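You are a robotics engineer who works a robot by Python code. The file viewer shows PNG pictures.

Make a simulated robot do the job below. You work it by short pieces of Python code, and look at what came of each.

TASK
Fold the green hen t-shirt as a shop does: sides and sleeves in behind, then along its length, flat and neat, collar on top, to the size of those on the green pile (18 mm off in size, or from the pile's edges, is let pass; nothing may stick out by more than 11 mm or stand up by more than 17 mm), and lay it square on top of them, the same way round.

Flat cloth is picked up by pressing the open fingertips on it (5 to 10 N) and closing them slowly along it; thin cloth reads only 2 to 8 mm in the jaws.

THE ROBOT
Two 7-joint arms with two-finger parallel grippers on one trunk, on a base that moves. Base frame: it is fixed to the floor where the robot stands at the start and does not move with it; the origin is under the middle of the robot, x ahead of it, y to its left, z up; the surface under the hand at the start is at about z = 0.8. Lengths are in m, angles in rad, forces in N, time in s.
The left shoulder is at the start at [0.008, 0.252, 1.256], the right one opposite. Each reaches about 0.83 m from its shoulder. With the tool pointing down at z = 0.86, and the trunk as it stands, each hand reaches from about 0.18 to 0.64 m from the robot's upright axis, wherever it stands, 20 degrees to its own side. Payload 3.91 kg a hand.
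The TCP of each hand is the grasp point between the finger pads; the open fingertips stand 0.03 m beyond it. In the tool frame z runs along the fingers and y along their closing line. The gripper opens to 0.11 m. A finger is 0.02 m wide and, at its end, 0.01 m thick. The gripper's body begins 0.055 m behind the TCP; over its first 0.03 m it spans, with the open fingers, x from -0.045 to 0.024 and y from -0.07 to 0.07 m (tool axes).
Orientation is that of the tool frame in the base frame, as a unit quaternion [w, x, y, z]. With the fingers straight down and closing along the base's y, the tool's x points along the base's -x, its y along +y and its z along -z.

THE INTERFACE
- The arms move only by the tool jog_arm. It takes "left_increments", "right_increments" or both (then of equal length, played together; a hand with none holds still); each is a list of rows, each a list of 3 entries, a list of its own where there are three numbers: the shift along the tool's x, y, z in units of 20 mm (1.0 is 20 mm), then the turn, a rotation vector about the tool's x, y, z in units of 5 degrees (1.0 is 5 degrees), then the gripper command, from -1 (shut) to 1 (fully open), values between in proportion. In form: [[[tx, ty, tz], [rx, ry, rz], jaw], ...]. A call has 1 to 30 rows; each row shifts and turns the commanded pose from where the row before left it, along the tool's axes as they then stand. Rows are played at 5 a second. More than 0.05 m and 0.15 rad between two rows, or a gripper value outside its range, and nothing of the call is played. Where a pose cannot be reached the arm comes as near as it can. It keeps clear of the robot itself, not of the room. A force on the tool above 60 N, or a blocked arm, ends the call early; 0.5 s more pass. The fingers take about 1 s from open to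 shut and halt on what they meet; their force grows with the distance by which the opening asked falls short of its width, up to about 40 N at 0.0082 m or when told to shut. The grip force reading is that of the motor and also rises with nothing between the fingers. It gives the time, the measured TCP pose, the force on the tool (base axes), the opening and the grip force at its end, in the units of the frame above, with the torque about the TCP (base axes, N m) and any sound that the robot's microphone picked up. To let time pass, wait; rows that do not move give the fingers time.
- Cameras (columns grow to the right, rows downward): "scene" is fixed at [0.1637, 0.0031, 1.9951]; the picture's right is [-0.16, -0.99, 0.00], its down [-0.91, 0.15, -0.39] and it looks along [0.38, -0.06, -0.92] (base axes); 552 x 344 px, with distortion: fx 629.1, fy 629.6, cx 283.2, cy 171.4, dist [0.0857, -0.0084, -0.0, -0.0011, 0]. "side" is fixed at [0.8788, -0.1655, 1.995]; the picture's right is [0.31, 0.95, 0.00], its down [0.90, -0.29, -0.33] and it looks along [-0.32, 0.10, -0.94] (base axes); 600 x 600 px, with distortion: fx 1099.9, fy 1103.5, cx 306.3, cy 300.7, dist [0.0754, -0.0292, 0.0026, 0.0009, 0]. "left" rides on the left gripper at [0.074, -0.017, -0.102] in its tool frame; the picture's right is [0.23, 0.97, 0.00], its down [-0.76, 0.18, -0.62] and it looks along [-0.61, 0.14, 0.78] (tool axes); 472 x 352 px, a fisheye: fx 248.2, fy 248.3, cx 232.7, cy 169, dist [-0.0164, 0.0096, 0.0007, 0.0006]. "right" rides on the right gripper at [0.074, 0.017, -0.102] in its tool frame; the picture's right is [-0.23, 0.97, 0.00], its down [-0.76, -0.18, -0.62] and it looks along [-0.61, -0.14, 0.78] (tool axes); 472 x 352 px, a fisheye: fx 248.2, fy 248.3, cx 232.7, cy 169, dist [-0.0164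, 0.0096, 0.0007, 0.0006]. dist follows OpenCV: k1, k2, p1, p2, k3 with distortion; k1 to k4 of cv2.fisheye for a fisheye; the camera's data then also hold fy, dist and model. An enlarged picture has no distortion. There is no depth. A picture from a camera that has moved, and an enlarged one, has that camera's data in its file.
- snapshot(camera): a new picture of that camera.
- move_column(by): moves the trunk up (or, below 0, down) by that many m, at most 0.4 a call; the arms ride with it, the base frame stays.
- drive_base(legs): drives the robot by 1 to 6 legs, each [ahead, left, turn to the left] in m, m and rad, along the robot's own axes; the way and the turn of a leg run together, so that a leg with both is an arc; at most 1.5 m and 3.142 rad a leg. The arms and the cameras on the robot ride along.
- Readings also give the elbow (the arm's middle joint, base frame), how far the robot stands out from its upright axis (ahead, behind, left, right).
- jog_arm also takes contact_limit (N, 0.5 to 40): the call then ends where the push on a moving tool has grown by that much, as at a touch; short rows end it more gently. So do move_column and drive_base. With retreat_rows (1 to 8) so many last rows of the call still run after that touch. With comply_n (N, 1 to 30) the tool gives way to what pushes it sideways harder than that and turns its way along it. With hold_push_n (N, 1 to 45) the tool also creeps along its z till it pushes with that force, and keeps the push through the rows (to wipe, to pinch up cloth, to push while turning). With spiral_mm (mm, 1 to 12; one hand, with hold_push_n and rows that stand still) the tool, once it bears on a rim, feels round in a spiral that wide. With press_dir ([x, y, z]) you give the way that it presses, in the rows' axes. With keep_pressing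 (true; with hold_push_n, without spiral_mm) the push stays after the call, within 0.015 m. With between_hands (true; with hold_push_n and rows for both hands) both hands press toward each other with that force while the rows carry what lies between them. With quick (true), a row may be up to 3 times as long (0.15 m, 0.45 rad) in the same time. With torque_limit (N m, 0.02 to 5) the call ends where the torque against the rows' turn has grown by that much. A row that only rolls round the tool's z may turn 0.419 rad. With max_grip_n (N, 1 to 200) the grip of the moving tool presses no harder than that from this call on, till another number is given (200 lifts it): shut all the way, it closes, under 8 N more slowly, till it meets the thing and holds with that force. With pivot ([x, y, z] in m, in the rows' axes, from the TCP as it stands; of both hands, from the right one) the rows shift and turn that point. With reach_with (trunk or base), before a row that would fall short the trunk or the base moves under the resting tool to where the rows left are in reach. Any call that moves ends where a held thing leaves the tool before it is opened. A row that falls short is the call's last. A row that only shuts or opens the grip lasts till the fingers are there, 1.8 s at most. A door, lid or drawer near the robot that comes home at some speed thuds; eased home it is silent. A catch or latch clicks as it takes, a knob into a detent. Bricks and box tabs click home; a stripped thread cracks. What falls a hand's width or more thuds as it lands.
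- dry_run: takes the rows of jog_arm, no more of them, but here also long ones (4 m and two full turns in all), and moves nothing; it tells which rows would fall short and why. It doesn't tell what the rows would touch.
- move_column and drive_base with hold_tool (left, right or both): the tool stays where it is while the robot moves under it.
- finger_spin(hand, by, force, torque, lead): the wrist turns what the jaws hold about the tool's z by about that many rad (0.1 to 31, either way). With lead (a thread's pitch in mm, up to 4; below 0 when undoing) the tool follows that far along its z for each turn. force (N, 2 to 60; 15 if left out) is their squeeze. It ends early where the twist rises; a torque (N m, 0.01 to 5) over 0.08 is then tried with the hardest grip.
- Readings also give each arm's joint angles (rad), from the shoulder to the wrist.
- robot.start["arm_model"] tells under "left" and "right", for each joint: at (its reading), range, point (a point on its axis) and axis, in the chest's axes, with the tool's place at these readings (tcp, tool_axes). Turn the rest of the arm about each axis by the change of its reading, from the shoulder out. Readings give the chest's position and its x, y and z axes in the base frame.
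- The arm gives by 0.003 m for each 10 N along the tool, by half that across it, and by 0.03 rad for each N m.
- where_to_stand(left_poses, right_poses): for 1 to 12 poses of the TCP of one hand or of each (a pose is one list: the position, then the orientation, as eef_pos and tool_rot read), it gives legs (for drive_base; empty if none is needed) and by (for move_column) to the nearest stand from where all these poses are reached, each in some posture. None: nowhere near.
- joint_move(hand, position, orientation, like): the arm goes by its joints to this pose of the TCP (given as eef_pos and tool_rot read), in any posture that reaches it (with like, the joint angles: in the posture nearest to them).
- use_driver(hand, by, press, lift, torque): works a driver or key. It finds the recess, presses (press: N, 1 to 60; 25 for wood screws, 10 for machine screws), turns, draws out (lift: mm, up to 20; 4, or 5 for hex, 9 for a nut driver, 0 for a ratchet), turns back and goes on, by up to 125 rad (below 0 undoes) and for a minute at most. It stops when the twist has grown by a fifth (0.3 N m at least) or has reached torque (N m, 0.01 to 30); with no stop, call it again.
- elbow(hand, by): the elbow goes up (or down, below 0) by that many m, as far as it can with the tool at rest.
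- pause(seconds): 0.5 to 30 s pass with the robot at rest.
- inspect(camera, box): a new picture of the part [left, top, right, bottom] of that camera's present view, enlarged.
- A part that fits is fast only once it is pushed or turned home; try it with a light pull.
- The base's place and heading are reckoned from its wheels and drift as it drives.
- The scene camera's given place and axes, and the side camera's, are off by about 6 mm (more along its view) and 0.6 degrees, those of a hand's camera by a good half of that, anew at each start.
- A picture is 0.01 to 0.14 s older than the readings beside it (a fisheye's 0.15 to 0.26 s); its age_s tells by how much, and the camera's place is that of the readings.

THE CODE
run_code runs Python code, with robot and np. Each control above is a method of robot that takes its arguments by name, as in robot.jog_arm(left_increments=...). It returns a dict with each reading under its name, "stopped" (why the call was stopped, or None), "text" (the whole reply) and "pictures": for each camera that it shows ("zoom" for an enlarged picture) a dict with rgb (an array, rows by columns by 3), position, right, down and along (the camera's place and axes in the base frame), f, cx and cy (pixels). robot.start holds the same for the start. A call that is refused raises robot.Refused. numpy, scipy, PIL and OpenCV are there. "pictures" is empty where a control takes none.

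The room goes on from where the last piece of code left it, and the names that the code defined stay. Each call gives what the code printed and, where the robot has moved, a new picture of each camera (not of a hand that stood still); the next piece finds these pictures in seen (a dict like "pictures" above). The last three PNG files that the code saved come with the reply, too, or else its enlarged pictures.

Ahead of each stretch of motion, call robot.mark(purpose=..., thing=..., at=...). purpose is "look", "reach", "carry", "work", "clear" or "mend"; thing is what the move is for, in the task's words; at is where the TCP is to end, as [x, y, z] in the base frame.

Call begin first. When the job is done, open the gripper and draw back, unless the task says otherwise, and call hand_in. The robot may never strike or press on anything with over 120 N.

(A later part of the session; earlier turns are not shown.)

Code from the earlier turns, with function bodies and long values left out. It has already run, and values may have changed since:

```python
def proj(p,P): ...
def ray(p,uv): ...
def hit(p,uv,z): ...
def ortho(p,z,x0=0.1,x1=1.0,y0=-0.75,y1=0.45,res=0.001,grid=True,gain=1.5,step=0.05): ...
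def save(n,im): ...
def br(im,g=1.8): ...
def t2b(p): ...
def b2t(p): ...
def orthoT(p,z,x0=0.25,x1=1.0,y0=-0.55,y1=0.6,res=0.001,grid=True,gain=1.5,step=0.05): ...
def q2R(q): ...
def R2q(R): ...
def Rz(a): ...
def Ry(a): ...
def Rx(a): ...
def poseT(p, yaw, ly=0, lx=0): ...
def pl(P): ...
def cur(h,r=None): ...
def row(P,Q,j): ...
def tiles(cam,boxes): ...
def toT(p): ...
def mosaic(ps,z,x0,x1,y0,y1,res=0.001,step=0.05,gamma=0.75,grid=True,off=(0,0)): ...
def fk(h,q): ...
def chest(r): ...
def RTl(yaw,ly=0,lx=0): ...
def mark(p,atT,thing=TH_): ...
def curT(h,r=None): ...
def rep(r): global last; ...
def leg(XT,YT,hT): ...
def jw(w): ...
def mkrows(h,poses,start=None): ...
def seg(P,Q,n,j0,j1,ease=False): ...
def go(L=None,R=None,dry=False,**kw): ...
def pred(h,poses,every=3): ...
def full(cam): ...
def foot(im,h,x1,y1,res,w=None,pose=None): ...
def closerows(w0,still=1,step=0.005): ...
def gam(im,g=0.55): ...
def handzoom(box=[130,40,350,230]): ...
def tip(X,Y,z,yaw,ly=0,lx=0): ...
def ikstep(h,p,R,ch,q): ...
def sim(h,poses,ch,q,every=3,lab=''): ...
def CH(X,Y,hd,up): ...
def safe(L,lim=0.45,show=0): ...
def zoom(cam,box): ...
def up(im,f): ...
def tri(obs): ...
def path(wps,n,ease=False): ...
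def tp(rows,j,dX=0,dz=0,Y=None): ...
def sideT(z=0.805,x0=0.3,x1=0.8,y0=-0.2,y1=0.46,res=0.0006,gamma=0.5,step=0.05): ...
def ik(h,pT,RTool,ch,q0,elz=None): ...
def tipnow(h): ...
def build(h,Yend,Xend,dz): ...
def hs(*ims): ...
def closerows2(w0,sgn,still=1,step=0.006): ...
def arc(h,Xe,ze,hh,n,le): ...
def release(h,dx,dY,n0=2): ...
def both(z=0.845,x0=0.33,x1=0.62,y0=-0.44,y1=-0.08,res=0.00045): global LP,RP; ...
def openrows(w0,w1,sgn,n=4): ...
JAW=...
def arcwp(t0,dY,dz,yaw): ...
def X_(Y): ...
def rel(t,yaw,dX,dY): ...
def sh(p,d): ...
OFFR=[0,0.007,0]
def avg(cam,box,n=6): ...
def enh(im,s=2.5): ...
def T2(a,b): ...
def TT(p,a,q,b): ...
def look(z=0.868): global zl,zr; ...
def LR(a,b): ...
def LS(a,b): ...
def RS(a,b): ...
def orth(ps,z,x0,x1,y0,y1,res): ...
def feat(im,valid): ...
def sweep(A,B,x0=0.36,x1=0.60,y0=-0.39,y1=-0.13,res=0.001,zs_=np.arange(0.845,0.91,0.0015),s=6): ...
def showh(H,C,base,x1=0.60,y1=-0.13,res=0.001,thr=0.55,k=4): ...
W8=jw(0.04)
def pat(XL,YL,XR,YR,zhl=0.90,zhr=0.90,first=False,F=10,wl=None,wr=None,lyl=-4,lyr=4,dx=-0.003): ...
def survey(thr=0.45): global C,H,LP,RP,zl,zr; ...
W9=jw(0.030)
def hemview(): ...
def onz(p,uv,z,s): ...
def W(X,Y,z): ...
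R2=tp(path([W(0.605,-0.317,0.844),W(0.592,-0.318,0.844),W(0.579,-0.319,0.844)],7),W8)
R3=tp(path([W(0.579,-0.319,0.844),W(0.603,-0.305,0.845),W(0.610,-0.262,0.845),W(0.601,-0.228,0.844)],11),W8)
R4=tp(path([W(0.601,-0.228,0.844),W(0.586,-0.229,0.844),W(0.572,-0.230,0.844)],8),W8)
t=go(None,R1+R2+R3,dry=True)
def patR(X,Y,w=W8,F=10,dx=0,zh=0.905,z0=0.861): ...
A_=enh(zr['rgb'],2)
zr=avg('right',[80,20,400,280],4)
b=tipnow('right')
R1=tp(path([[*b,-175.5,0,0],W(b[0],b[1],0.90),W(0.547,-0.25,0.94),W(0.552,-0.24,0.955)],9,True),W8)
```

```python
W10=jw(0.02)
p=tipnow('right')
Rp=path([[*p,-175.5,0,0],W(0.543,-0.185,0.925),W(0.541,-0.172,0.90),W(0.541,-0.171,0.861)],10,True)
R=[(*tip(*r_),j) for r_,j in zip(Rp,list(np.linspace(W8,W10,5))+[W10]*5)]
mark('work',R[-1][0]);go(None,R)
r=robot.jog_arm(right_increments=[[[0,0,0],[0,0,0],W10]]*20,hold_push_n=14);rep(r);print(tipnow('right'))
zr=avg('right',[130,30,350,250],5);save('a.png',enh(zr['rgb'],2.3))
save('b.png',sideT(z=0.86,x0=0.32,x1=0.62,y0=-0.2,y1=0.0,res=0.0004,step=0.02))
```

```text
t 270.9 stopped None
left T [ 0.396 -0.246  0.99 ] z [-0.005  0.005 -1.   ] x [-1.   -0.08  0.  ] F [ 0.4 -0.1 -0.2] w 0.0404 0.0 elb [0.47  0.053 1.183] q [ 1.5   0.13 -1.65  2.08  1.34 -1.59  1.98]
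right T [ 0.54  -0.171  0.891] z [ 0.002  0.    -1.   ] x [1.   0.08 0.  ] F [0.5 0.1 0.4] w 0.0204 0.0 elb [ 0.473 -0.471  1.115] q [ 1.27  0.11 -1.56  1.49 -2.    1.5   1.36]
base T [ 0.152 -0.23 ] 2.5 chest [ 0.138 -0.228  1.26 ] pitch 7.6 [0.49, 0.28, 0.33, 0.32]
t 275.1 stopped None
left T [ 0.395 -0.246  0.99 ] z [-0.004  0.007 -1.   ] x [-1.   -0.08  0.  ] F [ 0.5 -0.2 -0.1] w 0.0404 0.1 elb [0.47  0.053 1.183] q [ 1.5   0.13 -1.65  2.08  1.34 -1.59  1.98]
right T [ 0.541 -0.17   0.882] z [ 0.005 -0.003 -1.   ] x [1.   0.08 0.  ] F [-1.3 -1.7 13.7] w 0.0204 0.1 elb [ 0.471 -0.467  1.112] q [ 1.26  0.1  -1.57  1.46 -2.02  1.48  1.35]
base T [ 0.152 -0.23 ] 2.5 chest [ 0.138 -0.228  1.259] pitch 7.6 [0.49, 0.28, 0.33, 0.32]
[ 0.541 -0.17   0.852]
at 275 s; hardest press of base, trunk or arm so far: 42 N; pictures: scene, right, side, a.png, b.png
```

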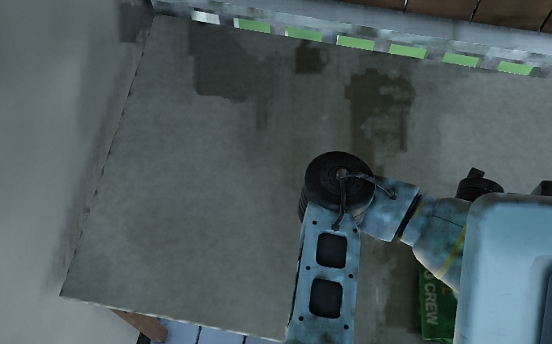

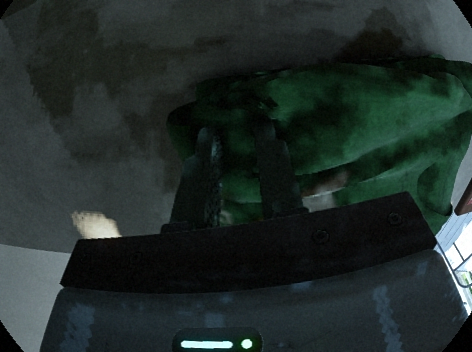

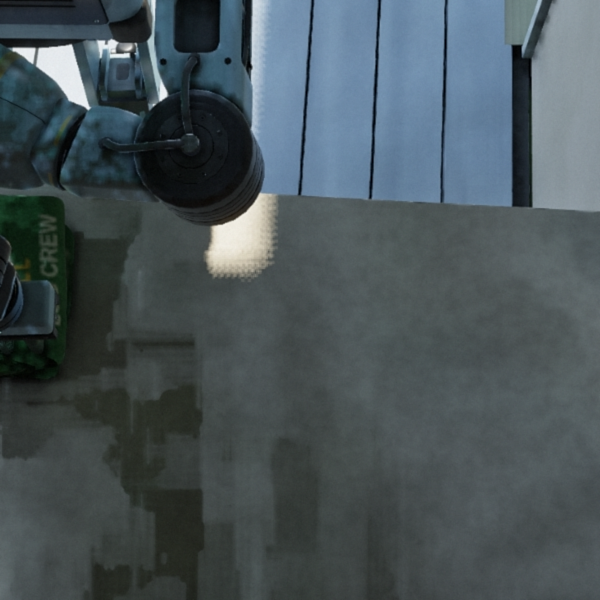

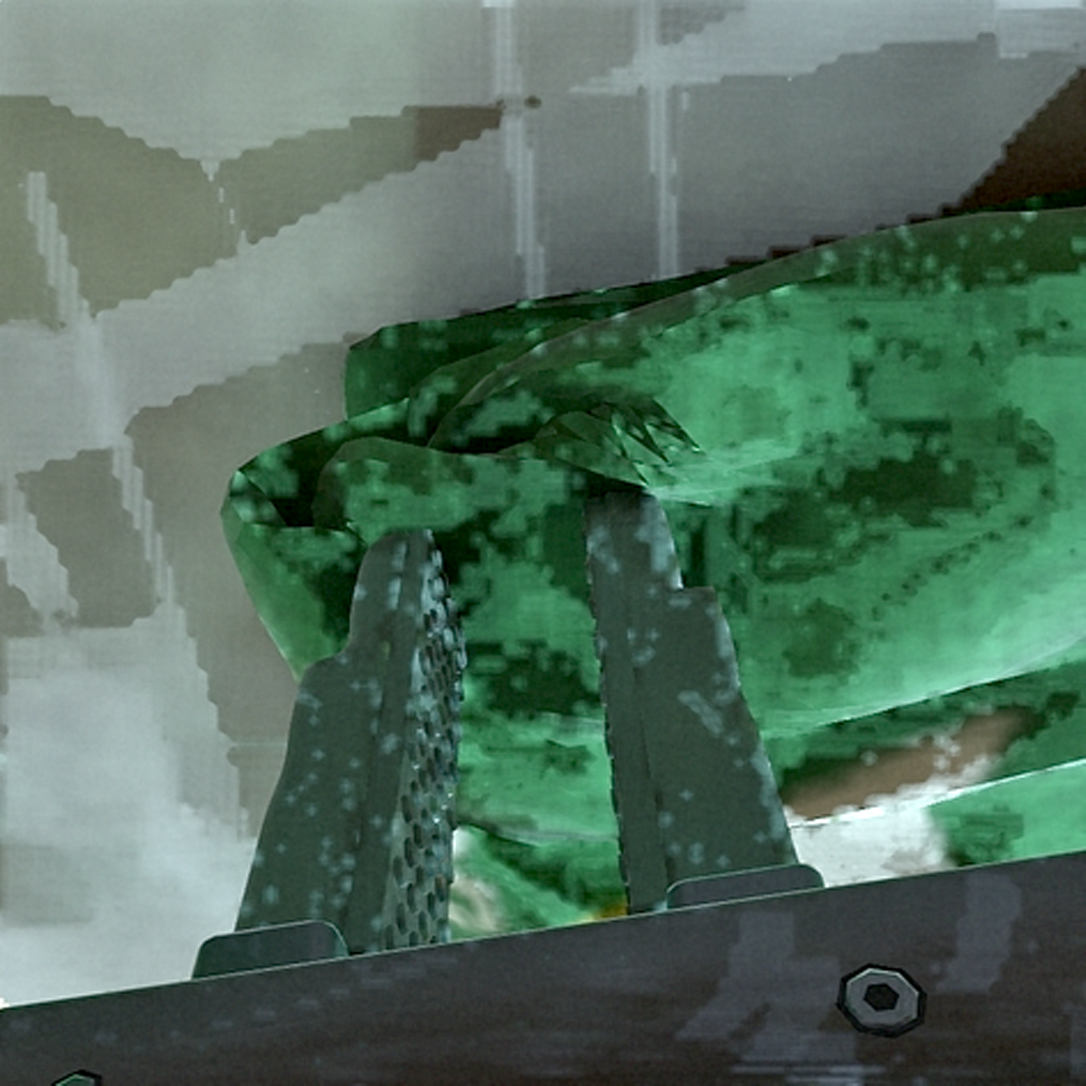

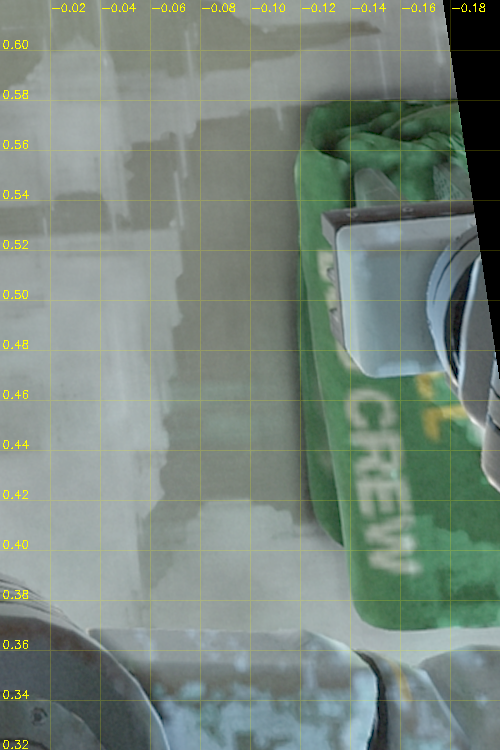

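```python
b=tipnow('right')
Rp=path([[*b,-175.5,0,0],W(b[0],b[1]-0.001,0.90),W(0.547,-0.195,0.942),W(0.552,-0.22,0.955)],10,True)
R1=[(*tip(*r_),j) for r_,j in zip(Rp,[W10]*5+list(np.linspace(jw(0.025),W8,4))+[W8])]
mark('clear',R1[-1][0]);go(None,R1);survey()
save('d.png',sideT(z=0.86,x0=0.32,x1=0.62,y0=-0.2,y1=0.0,res=0.0004,step=0.02))
```

```text
t 277.5 stopped None
left T [ 0.396 -0.246  0.99 ] z [-0.003  0.005 -1.   ] x [-1.   -0.08  0.  ] F [ 0.7 -0.3  0.2] w 0.0404 0.0 elb [0.47  0.053 1.183] q [ 1.5   0.13 -1.65  2.08  1.34 -1.59  1.98]
right T [ 0.553 -0.221  0.978] z [-0.01   0.006 -1.   ] x [ 1.    0.08 -0.01] F [ 0.3  0.3 -0.3] w 0.0404 0.0 elb [ 0.486 -0.523  1.156] q [ 1.39  0.27 -1.45  1.69 -1.87  1.63  1.36]
base T [ 0.152 -0.23 ] 2.5 chest [ 0.138 -0.228  1.26 ] pitch 7.6 [0.5, 0.28, 0.33, 0.37]
at 278 s; hardest press of base, trunk or arm so far: 42 N; pictures: scene, right, side, c.png, b.png, d.png
```

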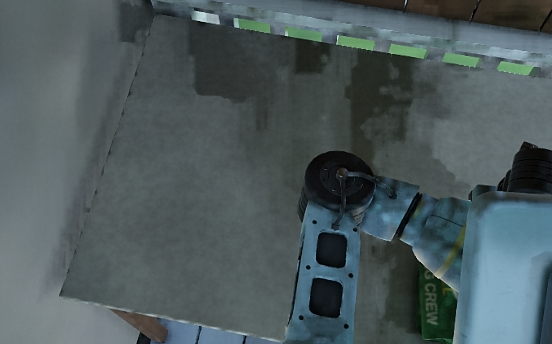

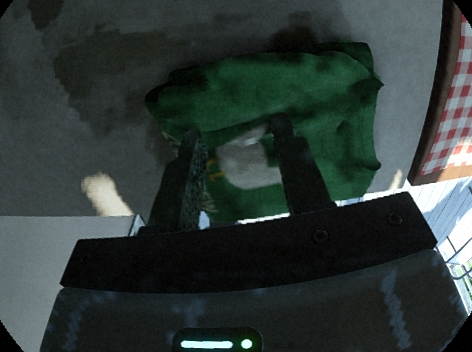

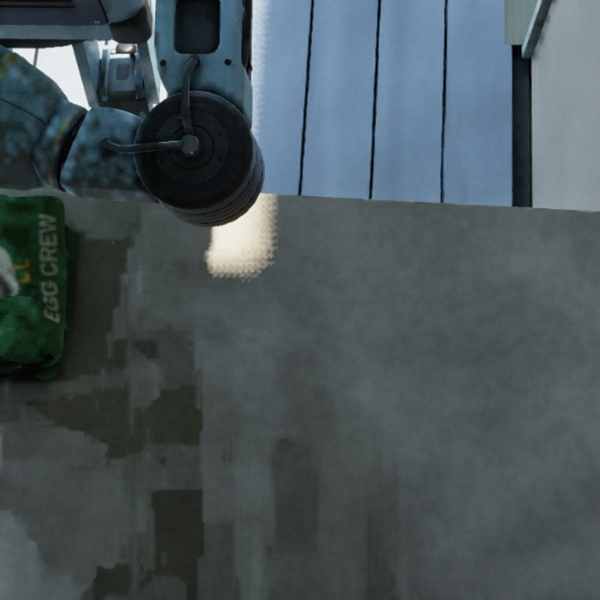

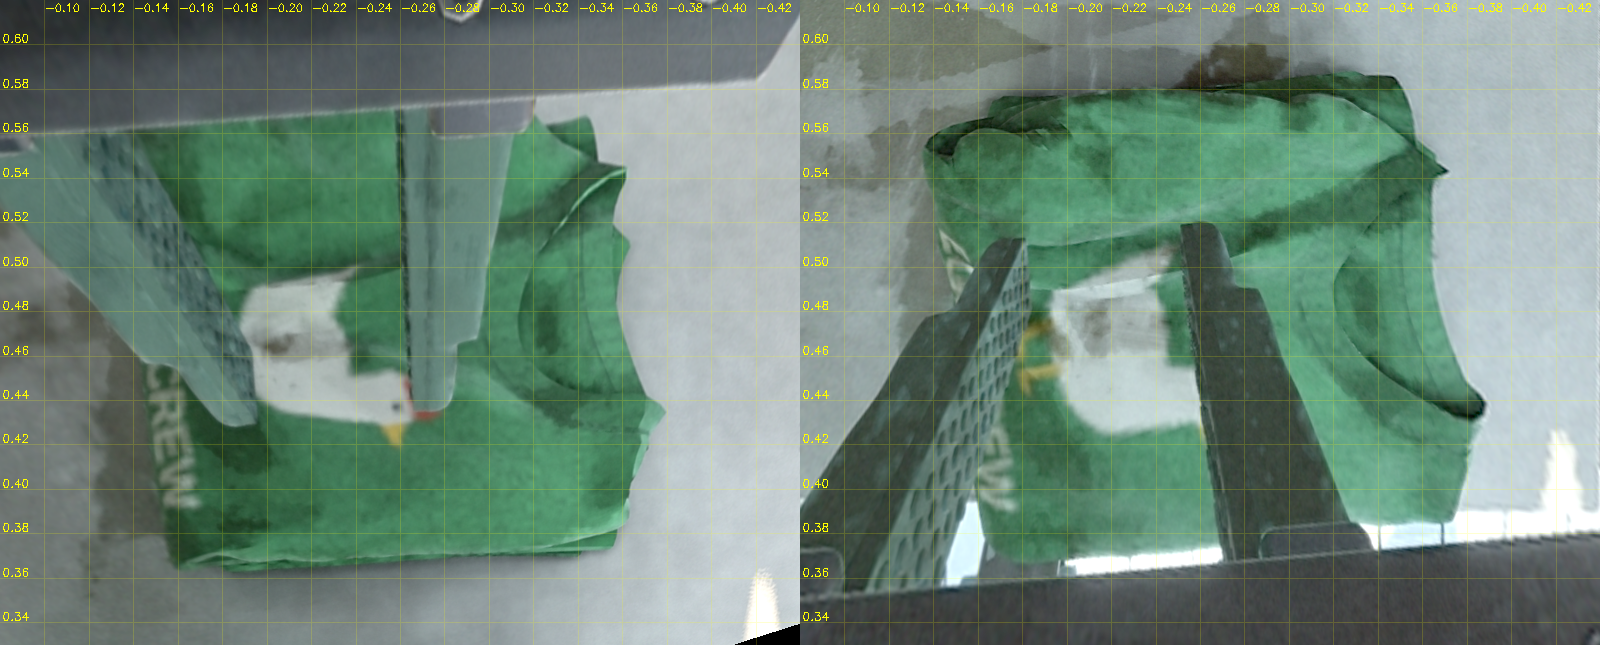

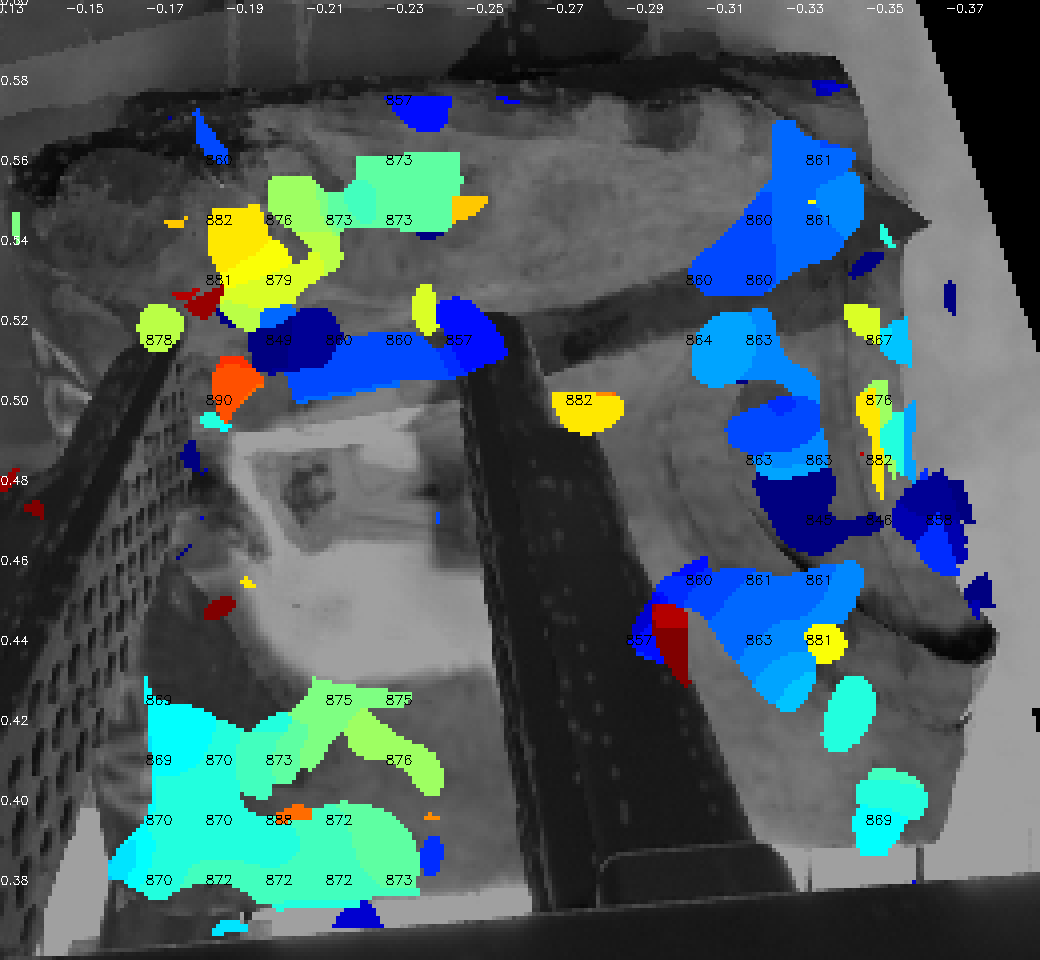

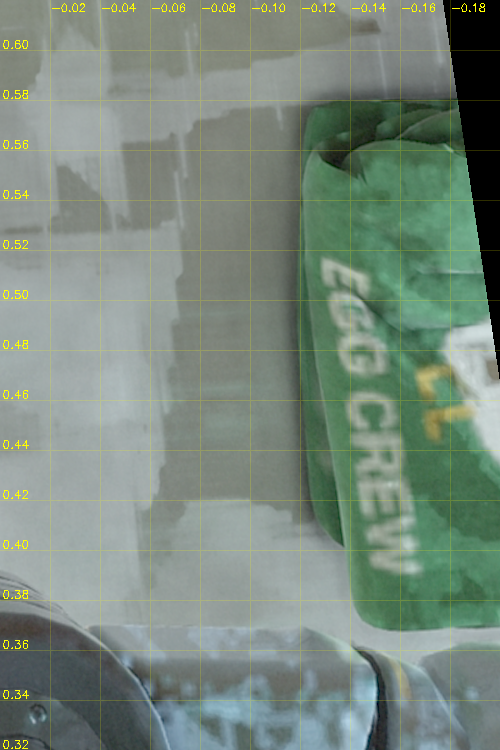

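```python
LH=[avg('left',b,14) for b in ([215,150,305,240],[260,130,350,220])]
RH=[sh(avg('right',b,24),OFFR) for b in ([135,50,225,140],[185,45,275,135])]
SH_=[sh(avg('side',[0,275,110,385],12),[0,-0.006,0])]
kw=dict(x0=0.49,x1=0.59,y0=-0.25,y1=-0.12,res=0.0005,s=10)
ims=[]
for A,B in((LH,RH),(SH_,RH)):
    h,c=sweep(A,B,**kw);b_,_=orth(RH,0.879,0.49,0.59,-0.25,-0.12,0.0005);ims.append(showh(h,c,b_,x1=0.59,y1=-0.12,res=0.0005,thr=0.35,k=3))
save('a.png',np.hstack(ims))
def og(ps,z):
    im,_=orth(ps,z,0.49,0.59,-0.25,-0.12,0.00022);g=im[...,1];m=im[...,1]>1.35*im[...,0];lo,hi=np.percentile(g[m],[8,99]);return np.repeat((np.clip((g-lo)/(hi-lo),0,1)*255).astype(np.uint8)[...,None],3,2)
save('b.png',np.hstack([og(LH,0.881),og(RH,0.881),og(SH_,0.881)]))
```

```text
at 278 s; hardest press of base, trunk or arm so far: 42 N; pictures: a.png, b.png
```

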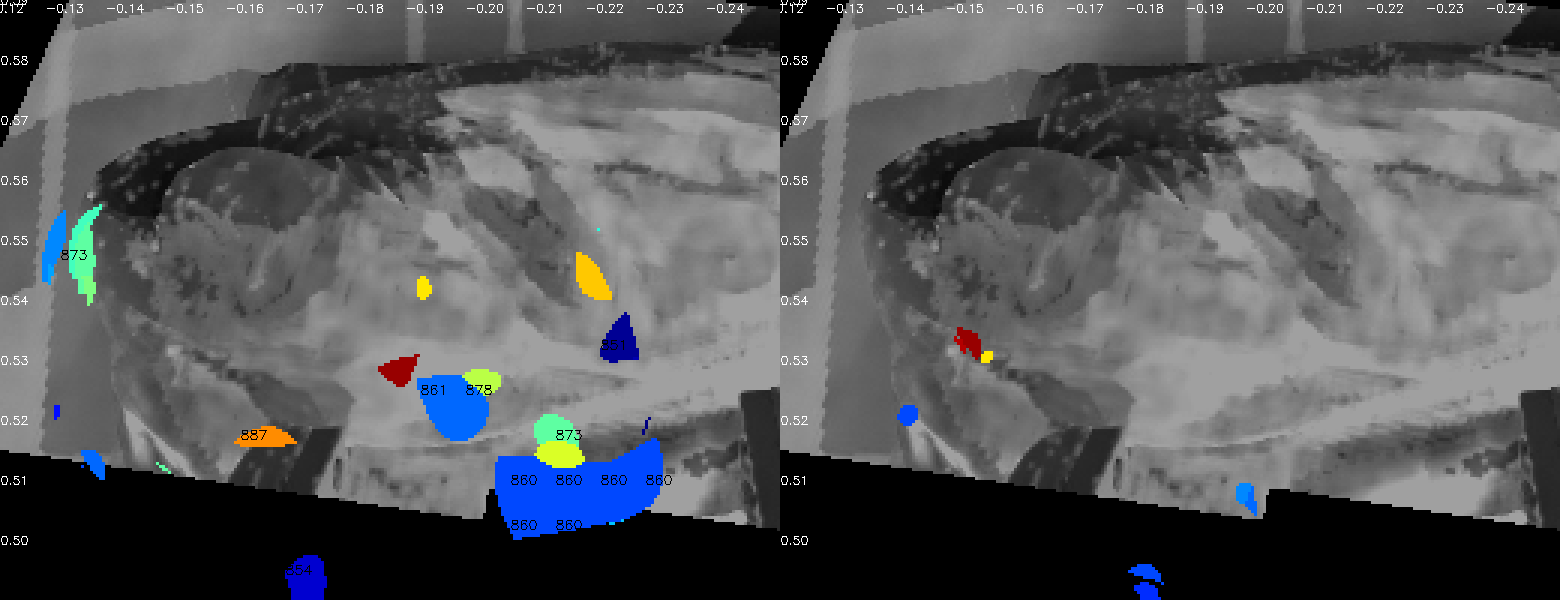

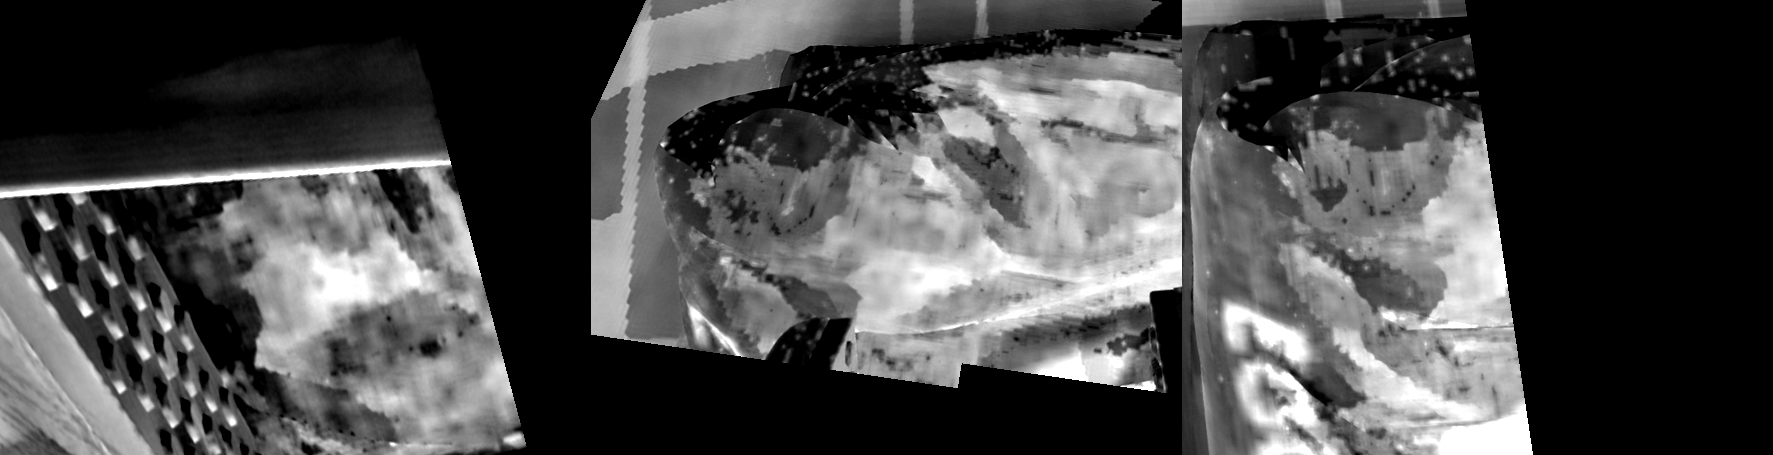

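```python
b=tipnow('right')
Rp=path([[*b,-175.5,0,0],[0.562,-0.31,0.935,-175.5,0,5],[0.567,-0.351,0.89,-175.5,0,8],[0.567,-0.352,0.872,-175.5,0,8]],11,True)
R1=[(*tip(*r_),j) for r_,j in zip(Rp,list(np.linspace(W8,W9,5))+[W9]*6)]
t=go(None,R1,dry=True)
if t.startswith('every'):
    mark('reach',R1[-1][0]);go(None,R1);print(tipnow('right'))
    zr=avg('right',[150,40,330,220],8);save('a.png',enh(zr['rgb'],2.4))
    save('b.png',hs(mosaic([zr],0.85,0.51,0.61,-0.40,-0.29,0.0002,0.01,gamma=0.55),mosaic([zr],0.838,0.51,0.61,-0.40,-0.29,0.0002,0.01,gamma=0.55)))
    hem0=avg('left',[95,110,195,210],6)
```

```text
DRY: every row is in reach
t 280.1 stopped None
left T [ 0.396 -0.246  0.99 ] z [-0.005  0.005 -1.   ] x [-1.   -0.08  0.  ] F [ 0.6 -0.3 -0.2] w 0.0404 0.0 elb [0.47  0.053 1.183] q [ 1.5   0.13 -1.65  2.08  1.34 -1.59  1.98]
right T [ 0.567 -0.356  0.902] z [ 0.001  0.131 -0.991] x [1.   0.08 0.01] F [ 0.1  0.1 -0.6] w 0.0294 0.1 elb [ 0.424 -0.652  1.127] q [ 1.21  0.68 -1.43  1.82 -1.94  1.37  1.09]
base T [ 0.152 -0.23 ] 2.5 chest [ 0.138 -0.228  1.26 ] pitch 7.6 [0.51, 0.28, 0.33, 0.5]
[ 0.567 -0.352  0.872]
at 280 s; hardest press of base, trunk or arm so far: 42 N; pictures: scene, right, side, a.png, b.png
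```

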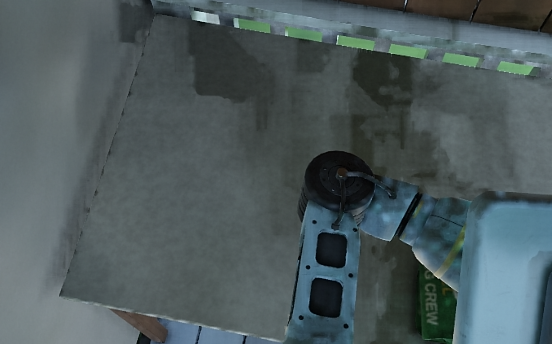

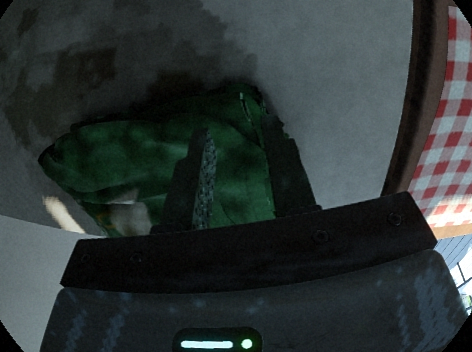

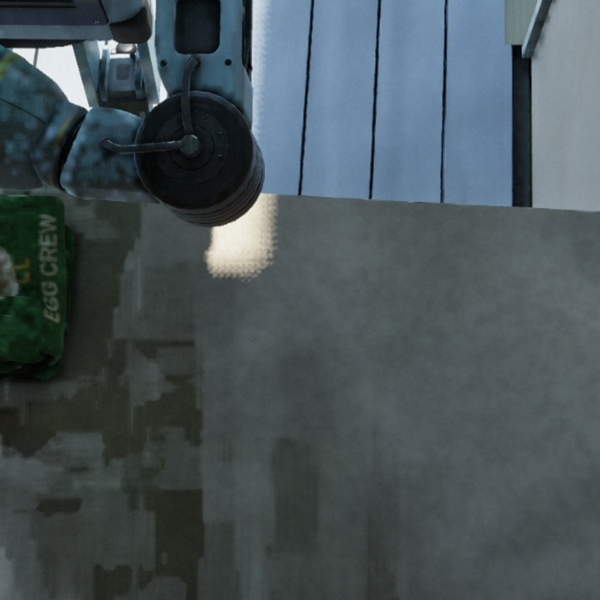

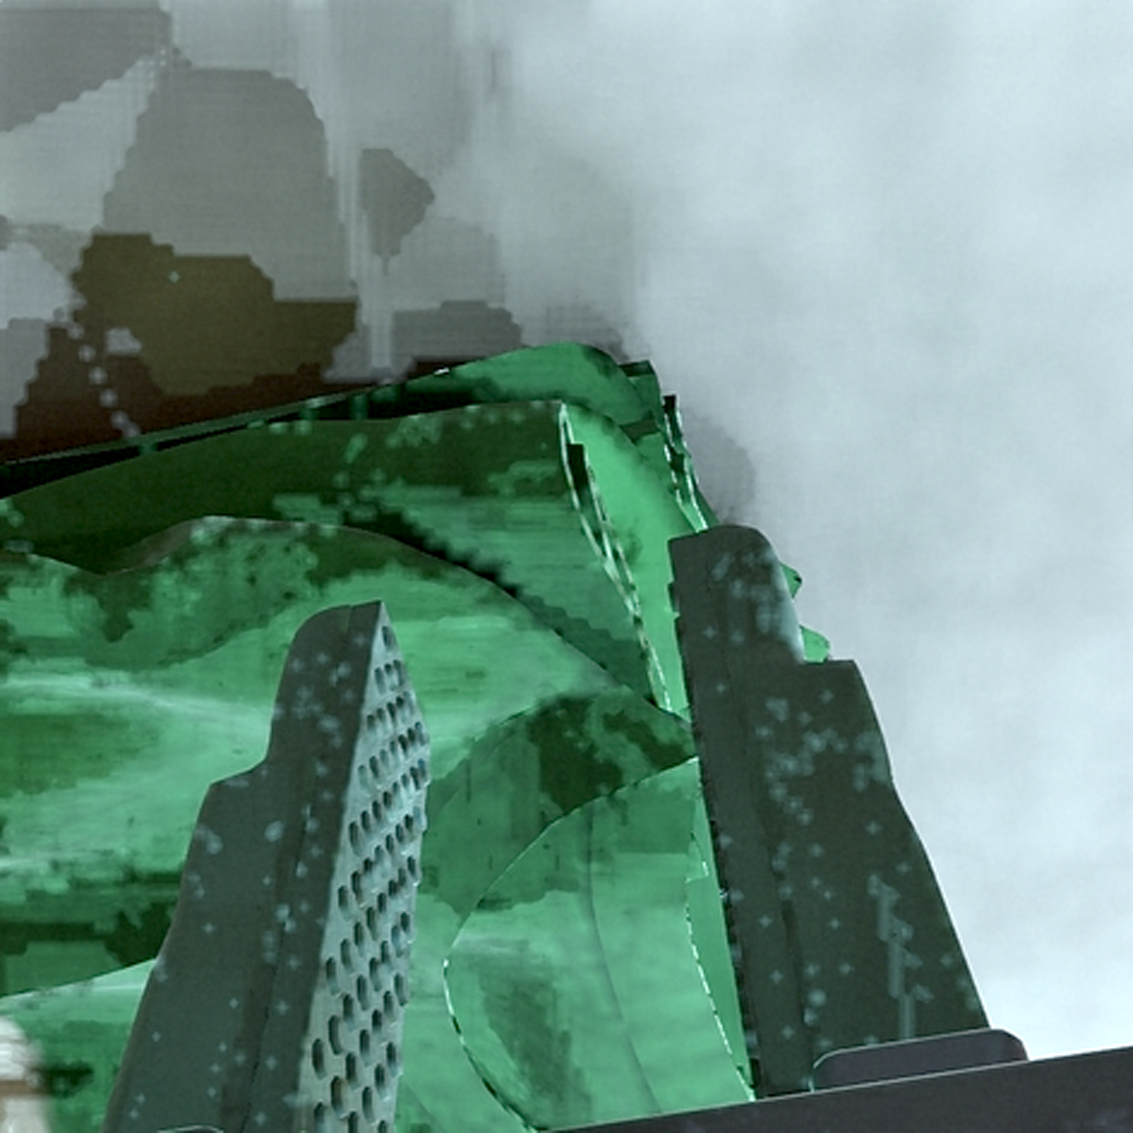

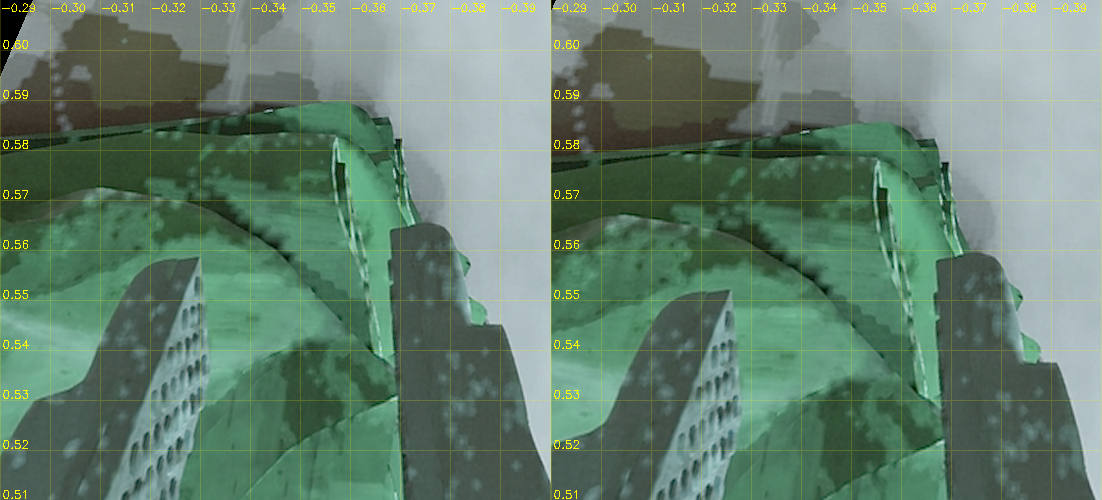

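```python
print(tipnow('left'),tipnow('right'),JAW)
```

```text
[ 0.396 -0.246  0.96 ] [ 0.567 -0.352  0.872] {'left': -0.2727272727272727, 'right': -0.4545454545454546}
at 280 s; hardest press of base, trunk or arm so far: 42 N; pictures: none, as the robot has not moved
```

```python
save('a.png',sideT(z=0.86,x0=0.32,x1=0.62,y0=-0.2,y1=0.0,res=0.0004,step=0.02))
zl=avg('left',[120,20,380,280],3);zr=avg('right',[100,60,380,340],5)
save('b.png',hs(enh(zl['rgb'],2),enh(zr['rgb'],2)))
s=robot.snapshot(camera='scene')['pictures'];print(s.keys())
s2=robot.snapshot(camera='side')['pictures']
save('c.png',hs(list(s.values())[0]['rgb'],list(s2.values())[0]['rgb']))
```

```text
dict_keys(['scene'])
at 280 s; hardest press of base, trunk or arm so far: 42 N; pictures: a.png, b.png, c.png
```

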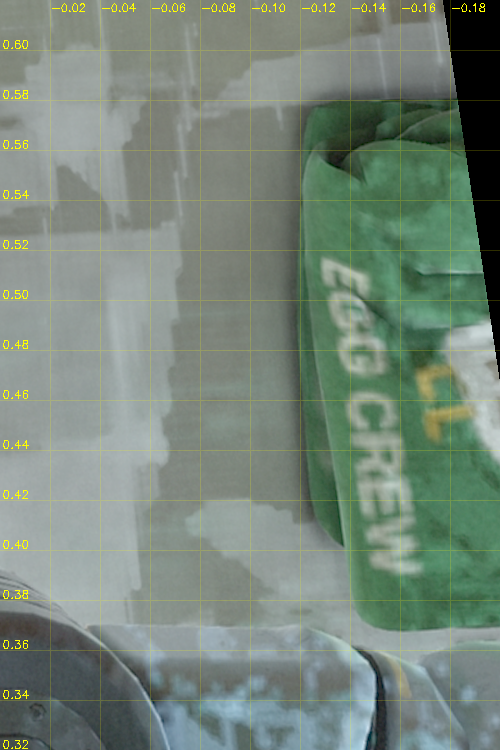

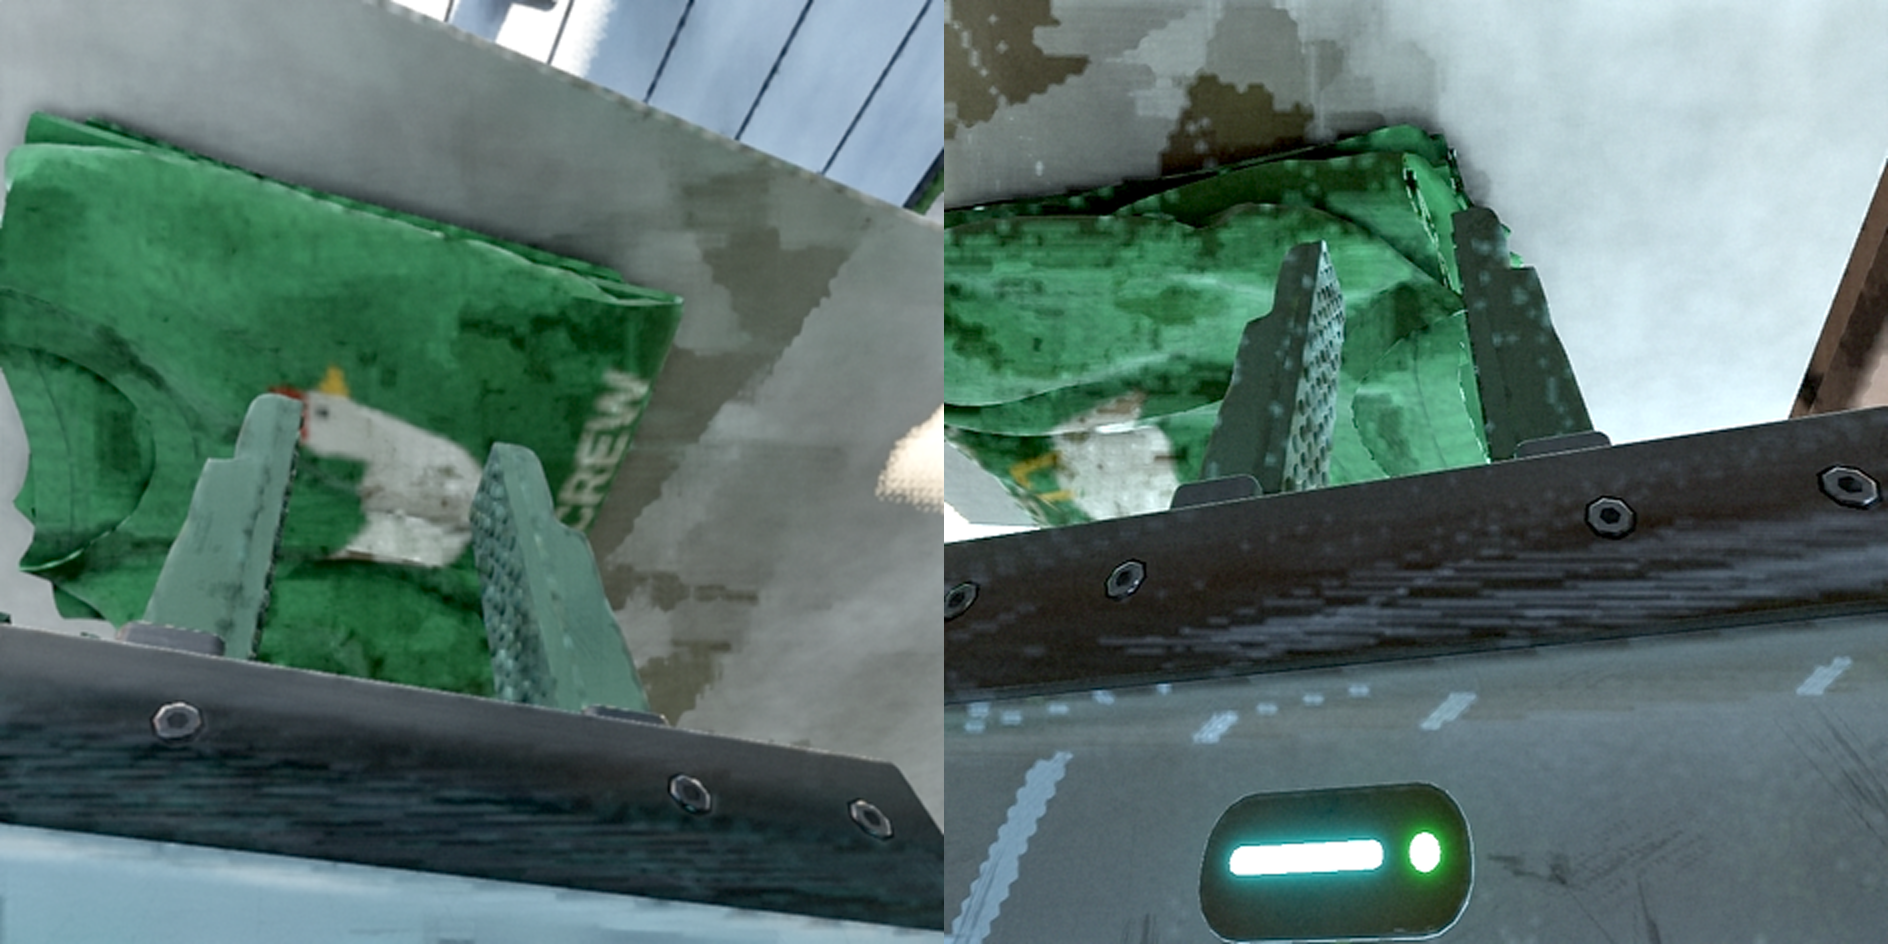

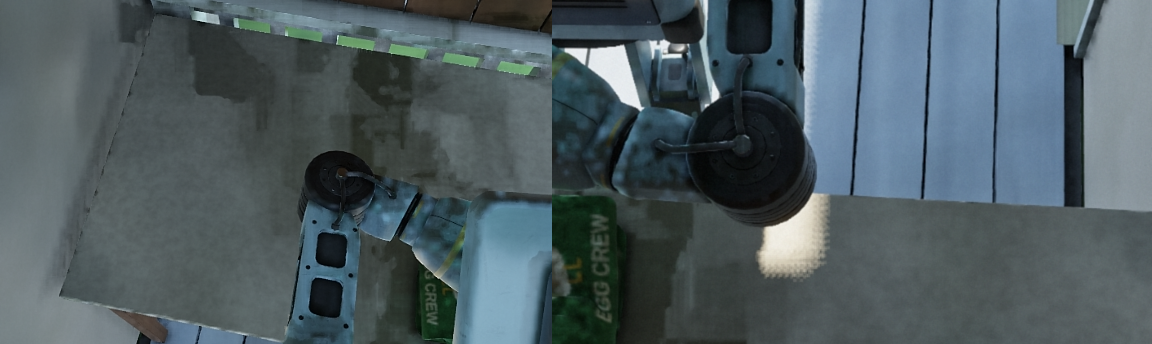

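```python
mark('reach',[0.567,-0.352,0.876])
rows=path([[0.567,-0.352,0.872,-175.5,0,8],[0.567,-0.352,0.847,-175.5,0,8]],4,True)
r=go(None,tp(rows,jw(0.03)),contact_limit=6)
print(tipnow('right'))
z=avg('right',[170,60,350,240],3);save('a.png',enh(z['rgb'],2))
```

```text
t 281.5 stopped None
left T [ 0.396 -0.246  0.99 ] z [-0.005  0.005 -1.   ] x [-1.   -0.08  0.  ] F [ 0.6 -0.5  0.1] w 0.0404 0.0 elb [0.47  0.053 1.183] q [ 1.5   0.13 -1.65  2.08  1.34 -1.59  1.98]
right T [ 0.567 -0.356  0.877] z [ 0.     0.145 -0.989] x [1.   0.08 0.01] F [ 0.5 -0.2 -0.1] w 0.0294 0.1 elb [ 0.42  -0.651  1.116] q [ 1.17  0.67 -1.44  1.78 -1.97  1.32  1.07]
base T [ 0.152 -0.23 ] 2.5 chest [ 0.138 -0.228  1.26 ] pitch 7.6 [0.51, 0.28, 0.33, 0.5]
[ 0.567 -0.352  0.847]
at 281 s; hardest press of base, trunk or arm so far: 42 N; pictures: scene, right, side, a.png
```

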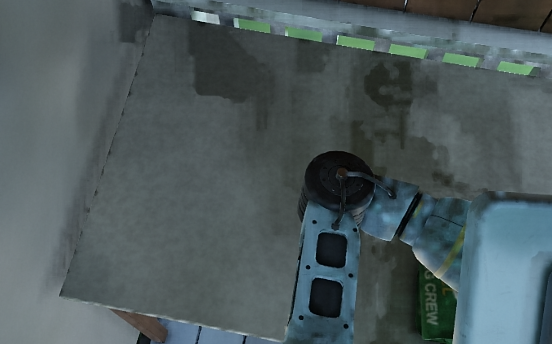

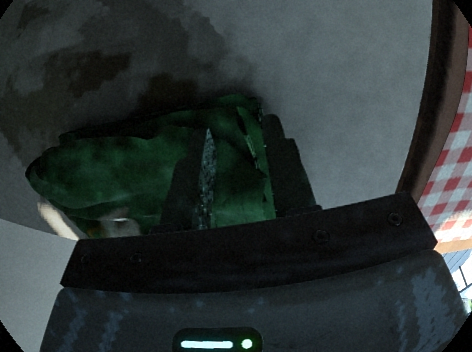

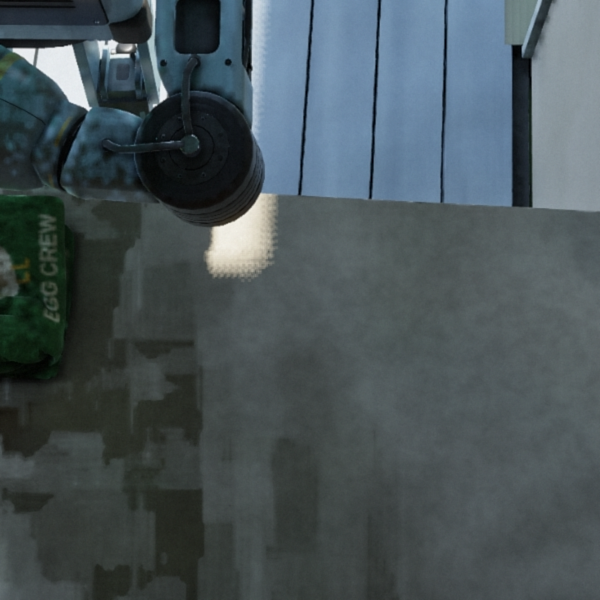

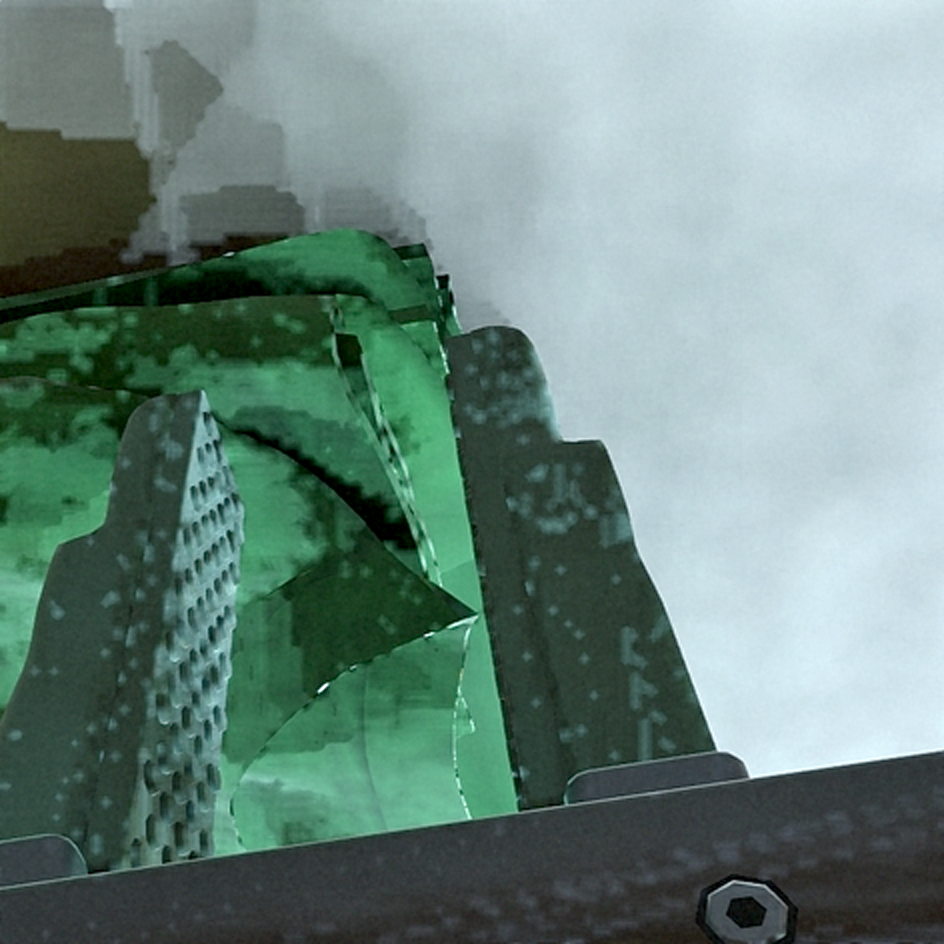

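```python
def onz(pic,u,v,zz):
    d=np.array(pic['along'])+np.array(pic['right'])*(u-pic['cx'])/pic['f']+np.array(pic['down'])*(v-pic['cy'])/pic['f']
    p=np.array(pic['position']);return b2t(p+d*(zz-p[2])/d[2])
print(z['rgb'].shape)
for n,(u,v),zz in [('pile corner',(390,245),0.845),('pile edge1',(435,330),0.843),('pile edge2',(452,410),0.843),('pile3',(465,560),0.843),('hem1',(340,305),0.85),('hem2',(385,430),0.85),('hem3',(435,570),0.85),('neck',(475,617),0.866),('outer fing',(450,340),0.845),('inner fing',(205,392),0.849)]:
    print(n,onz(z,u/2,v/2,zz).round(4))
```

```text
(472, 472, 3)
pile corner [ 0.587 -0.364  0.845]
pile edge1 [ 0.574 -0.368  0.843]
pile edge2 [ 0.562 -0.369  0.843]
pile3 [ 0.536 -0.369  0.843]
hem1 [ 0.582 -0.358  0.85 ]
hem2 [ 0.564 -0.361  0.85 ]
hem3 [ 0.54  -0.366  0.85 ]
neck [ 0.545 -0.372  0.866]
outer fing [ 0.574 -0.37   0.845]
inner fing [ 0.571 -0.338  0.849]
at 281 s; hardest press of base, trunk or arm so far: 42 N; pictures: none, as the robot has not moved
```

```python
rows=[[0.566,-0.350,0.8465,-175.5,0,8],[0.565,-0.3495,0.8455,-175.5,0,8]]
r=go(None,tp(rows,jw(0.026)))
mark('work',[0.565,-0.342,0.875])
r=robot.jog_arm(right_increments=closerows2(0.026,-1,still=3)+[[[0,0,0],[0,0,0],-1]]*2,hold_push_n=5)
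JAW['right']=-1;rep(r);print(tipnow('right'))
z=avg('right',[170,60,350,240],3);zl=avg('left',[95,110,195,210],3)
save('a.png',hs(enh(z['rgb'],2),enh(zl['rgb'],2)))
```

```text
t 282.1 stopped None
left T [ 0.396 -0.246  0.99 ] z [-0.005  0.005 -1.   ] x [-1.   -0.08  0.  ] F [ 0.6 -0.3  0. ] w 0.0404 0.1 elb [0.47  0.053 1.183] q [ 1.5   0.13 -1.65  2.08  1.34 -1.59  1.98]
right T [ 0.565 -0.354  0.875] z [ 0.002  0.136 -0.991] x [1.   0.08 0.01] F [ 0.5 -0.4  0.2] w 0.0264 0.1 elb [ 0.421 -0.648  1.114] q [ 1.17  0.66 -1.45  1.78 -1.98  1.32  1.08]
base T [ 0.152 -0.23 ] 2.5 chest [ 0.138 -0.228  1.26 ] pitch 7.6 [0.51, 0.28, 0.33, 0.5]
t 284.3 stopped None
left T [ 0.395 -0.246  0.99 ] z [-0.003  0.005 -1.   ] x [-1.   -0.08  0.  ] F [ 0.7 -0.3 -0.1] w 0.0404 0.1 elb [0.47  0.053 1.183] q [ 1.5   0.13 -1.65  2.08  1.34 -1.59  1.98]
right T [ 0.564 -0.343  0.873] z [ 0.004  0.136 -0.991] x [1.   0.08 0.01] F [ 0.5 -2.6  5. ] w 0.0034 40.2 elb [ 0.424 -0.639  1.111] q [ 1.16  0.63 -1.45  1.76 -1.99  1.33  1.1 ]
base T [ 0.152 -0.23 ] 2.5 chest [ 0.138 -0.228  1.26 ] pitch 7.6 [0.5, 0.28, 0.33, 0.49]
[ 0.565 -0.339  0.843]
at 284 s; hardest press of base, trunk or arm so far: 42 N; pictures: scene, right, side, a.png
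```

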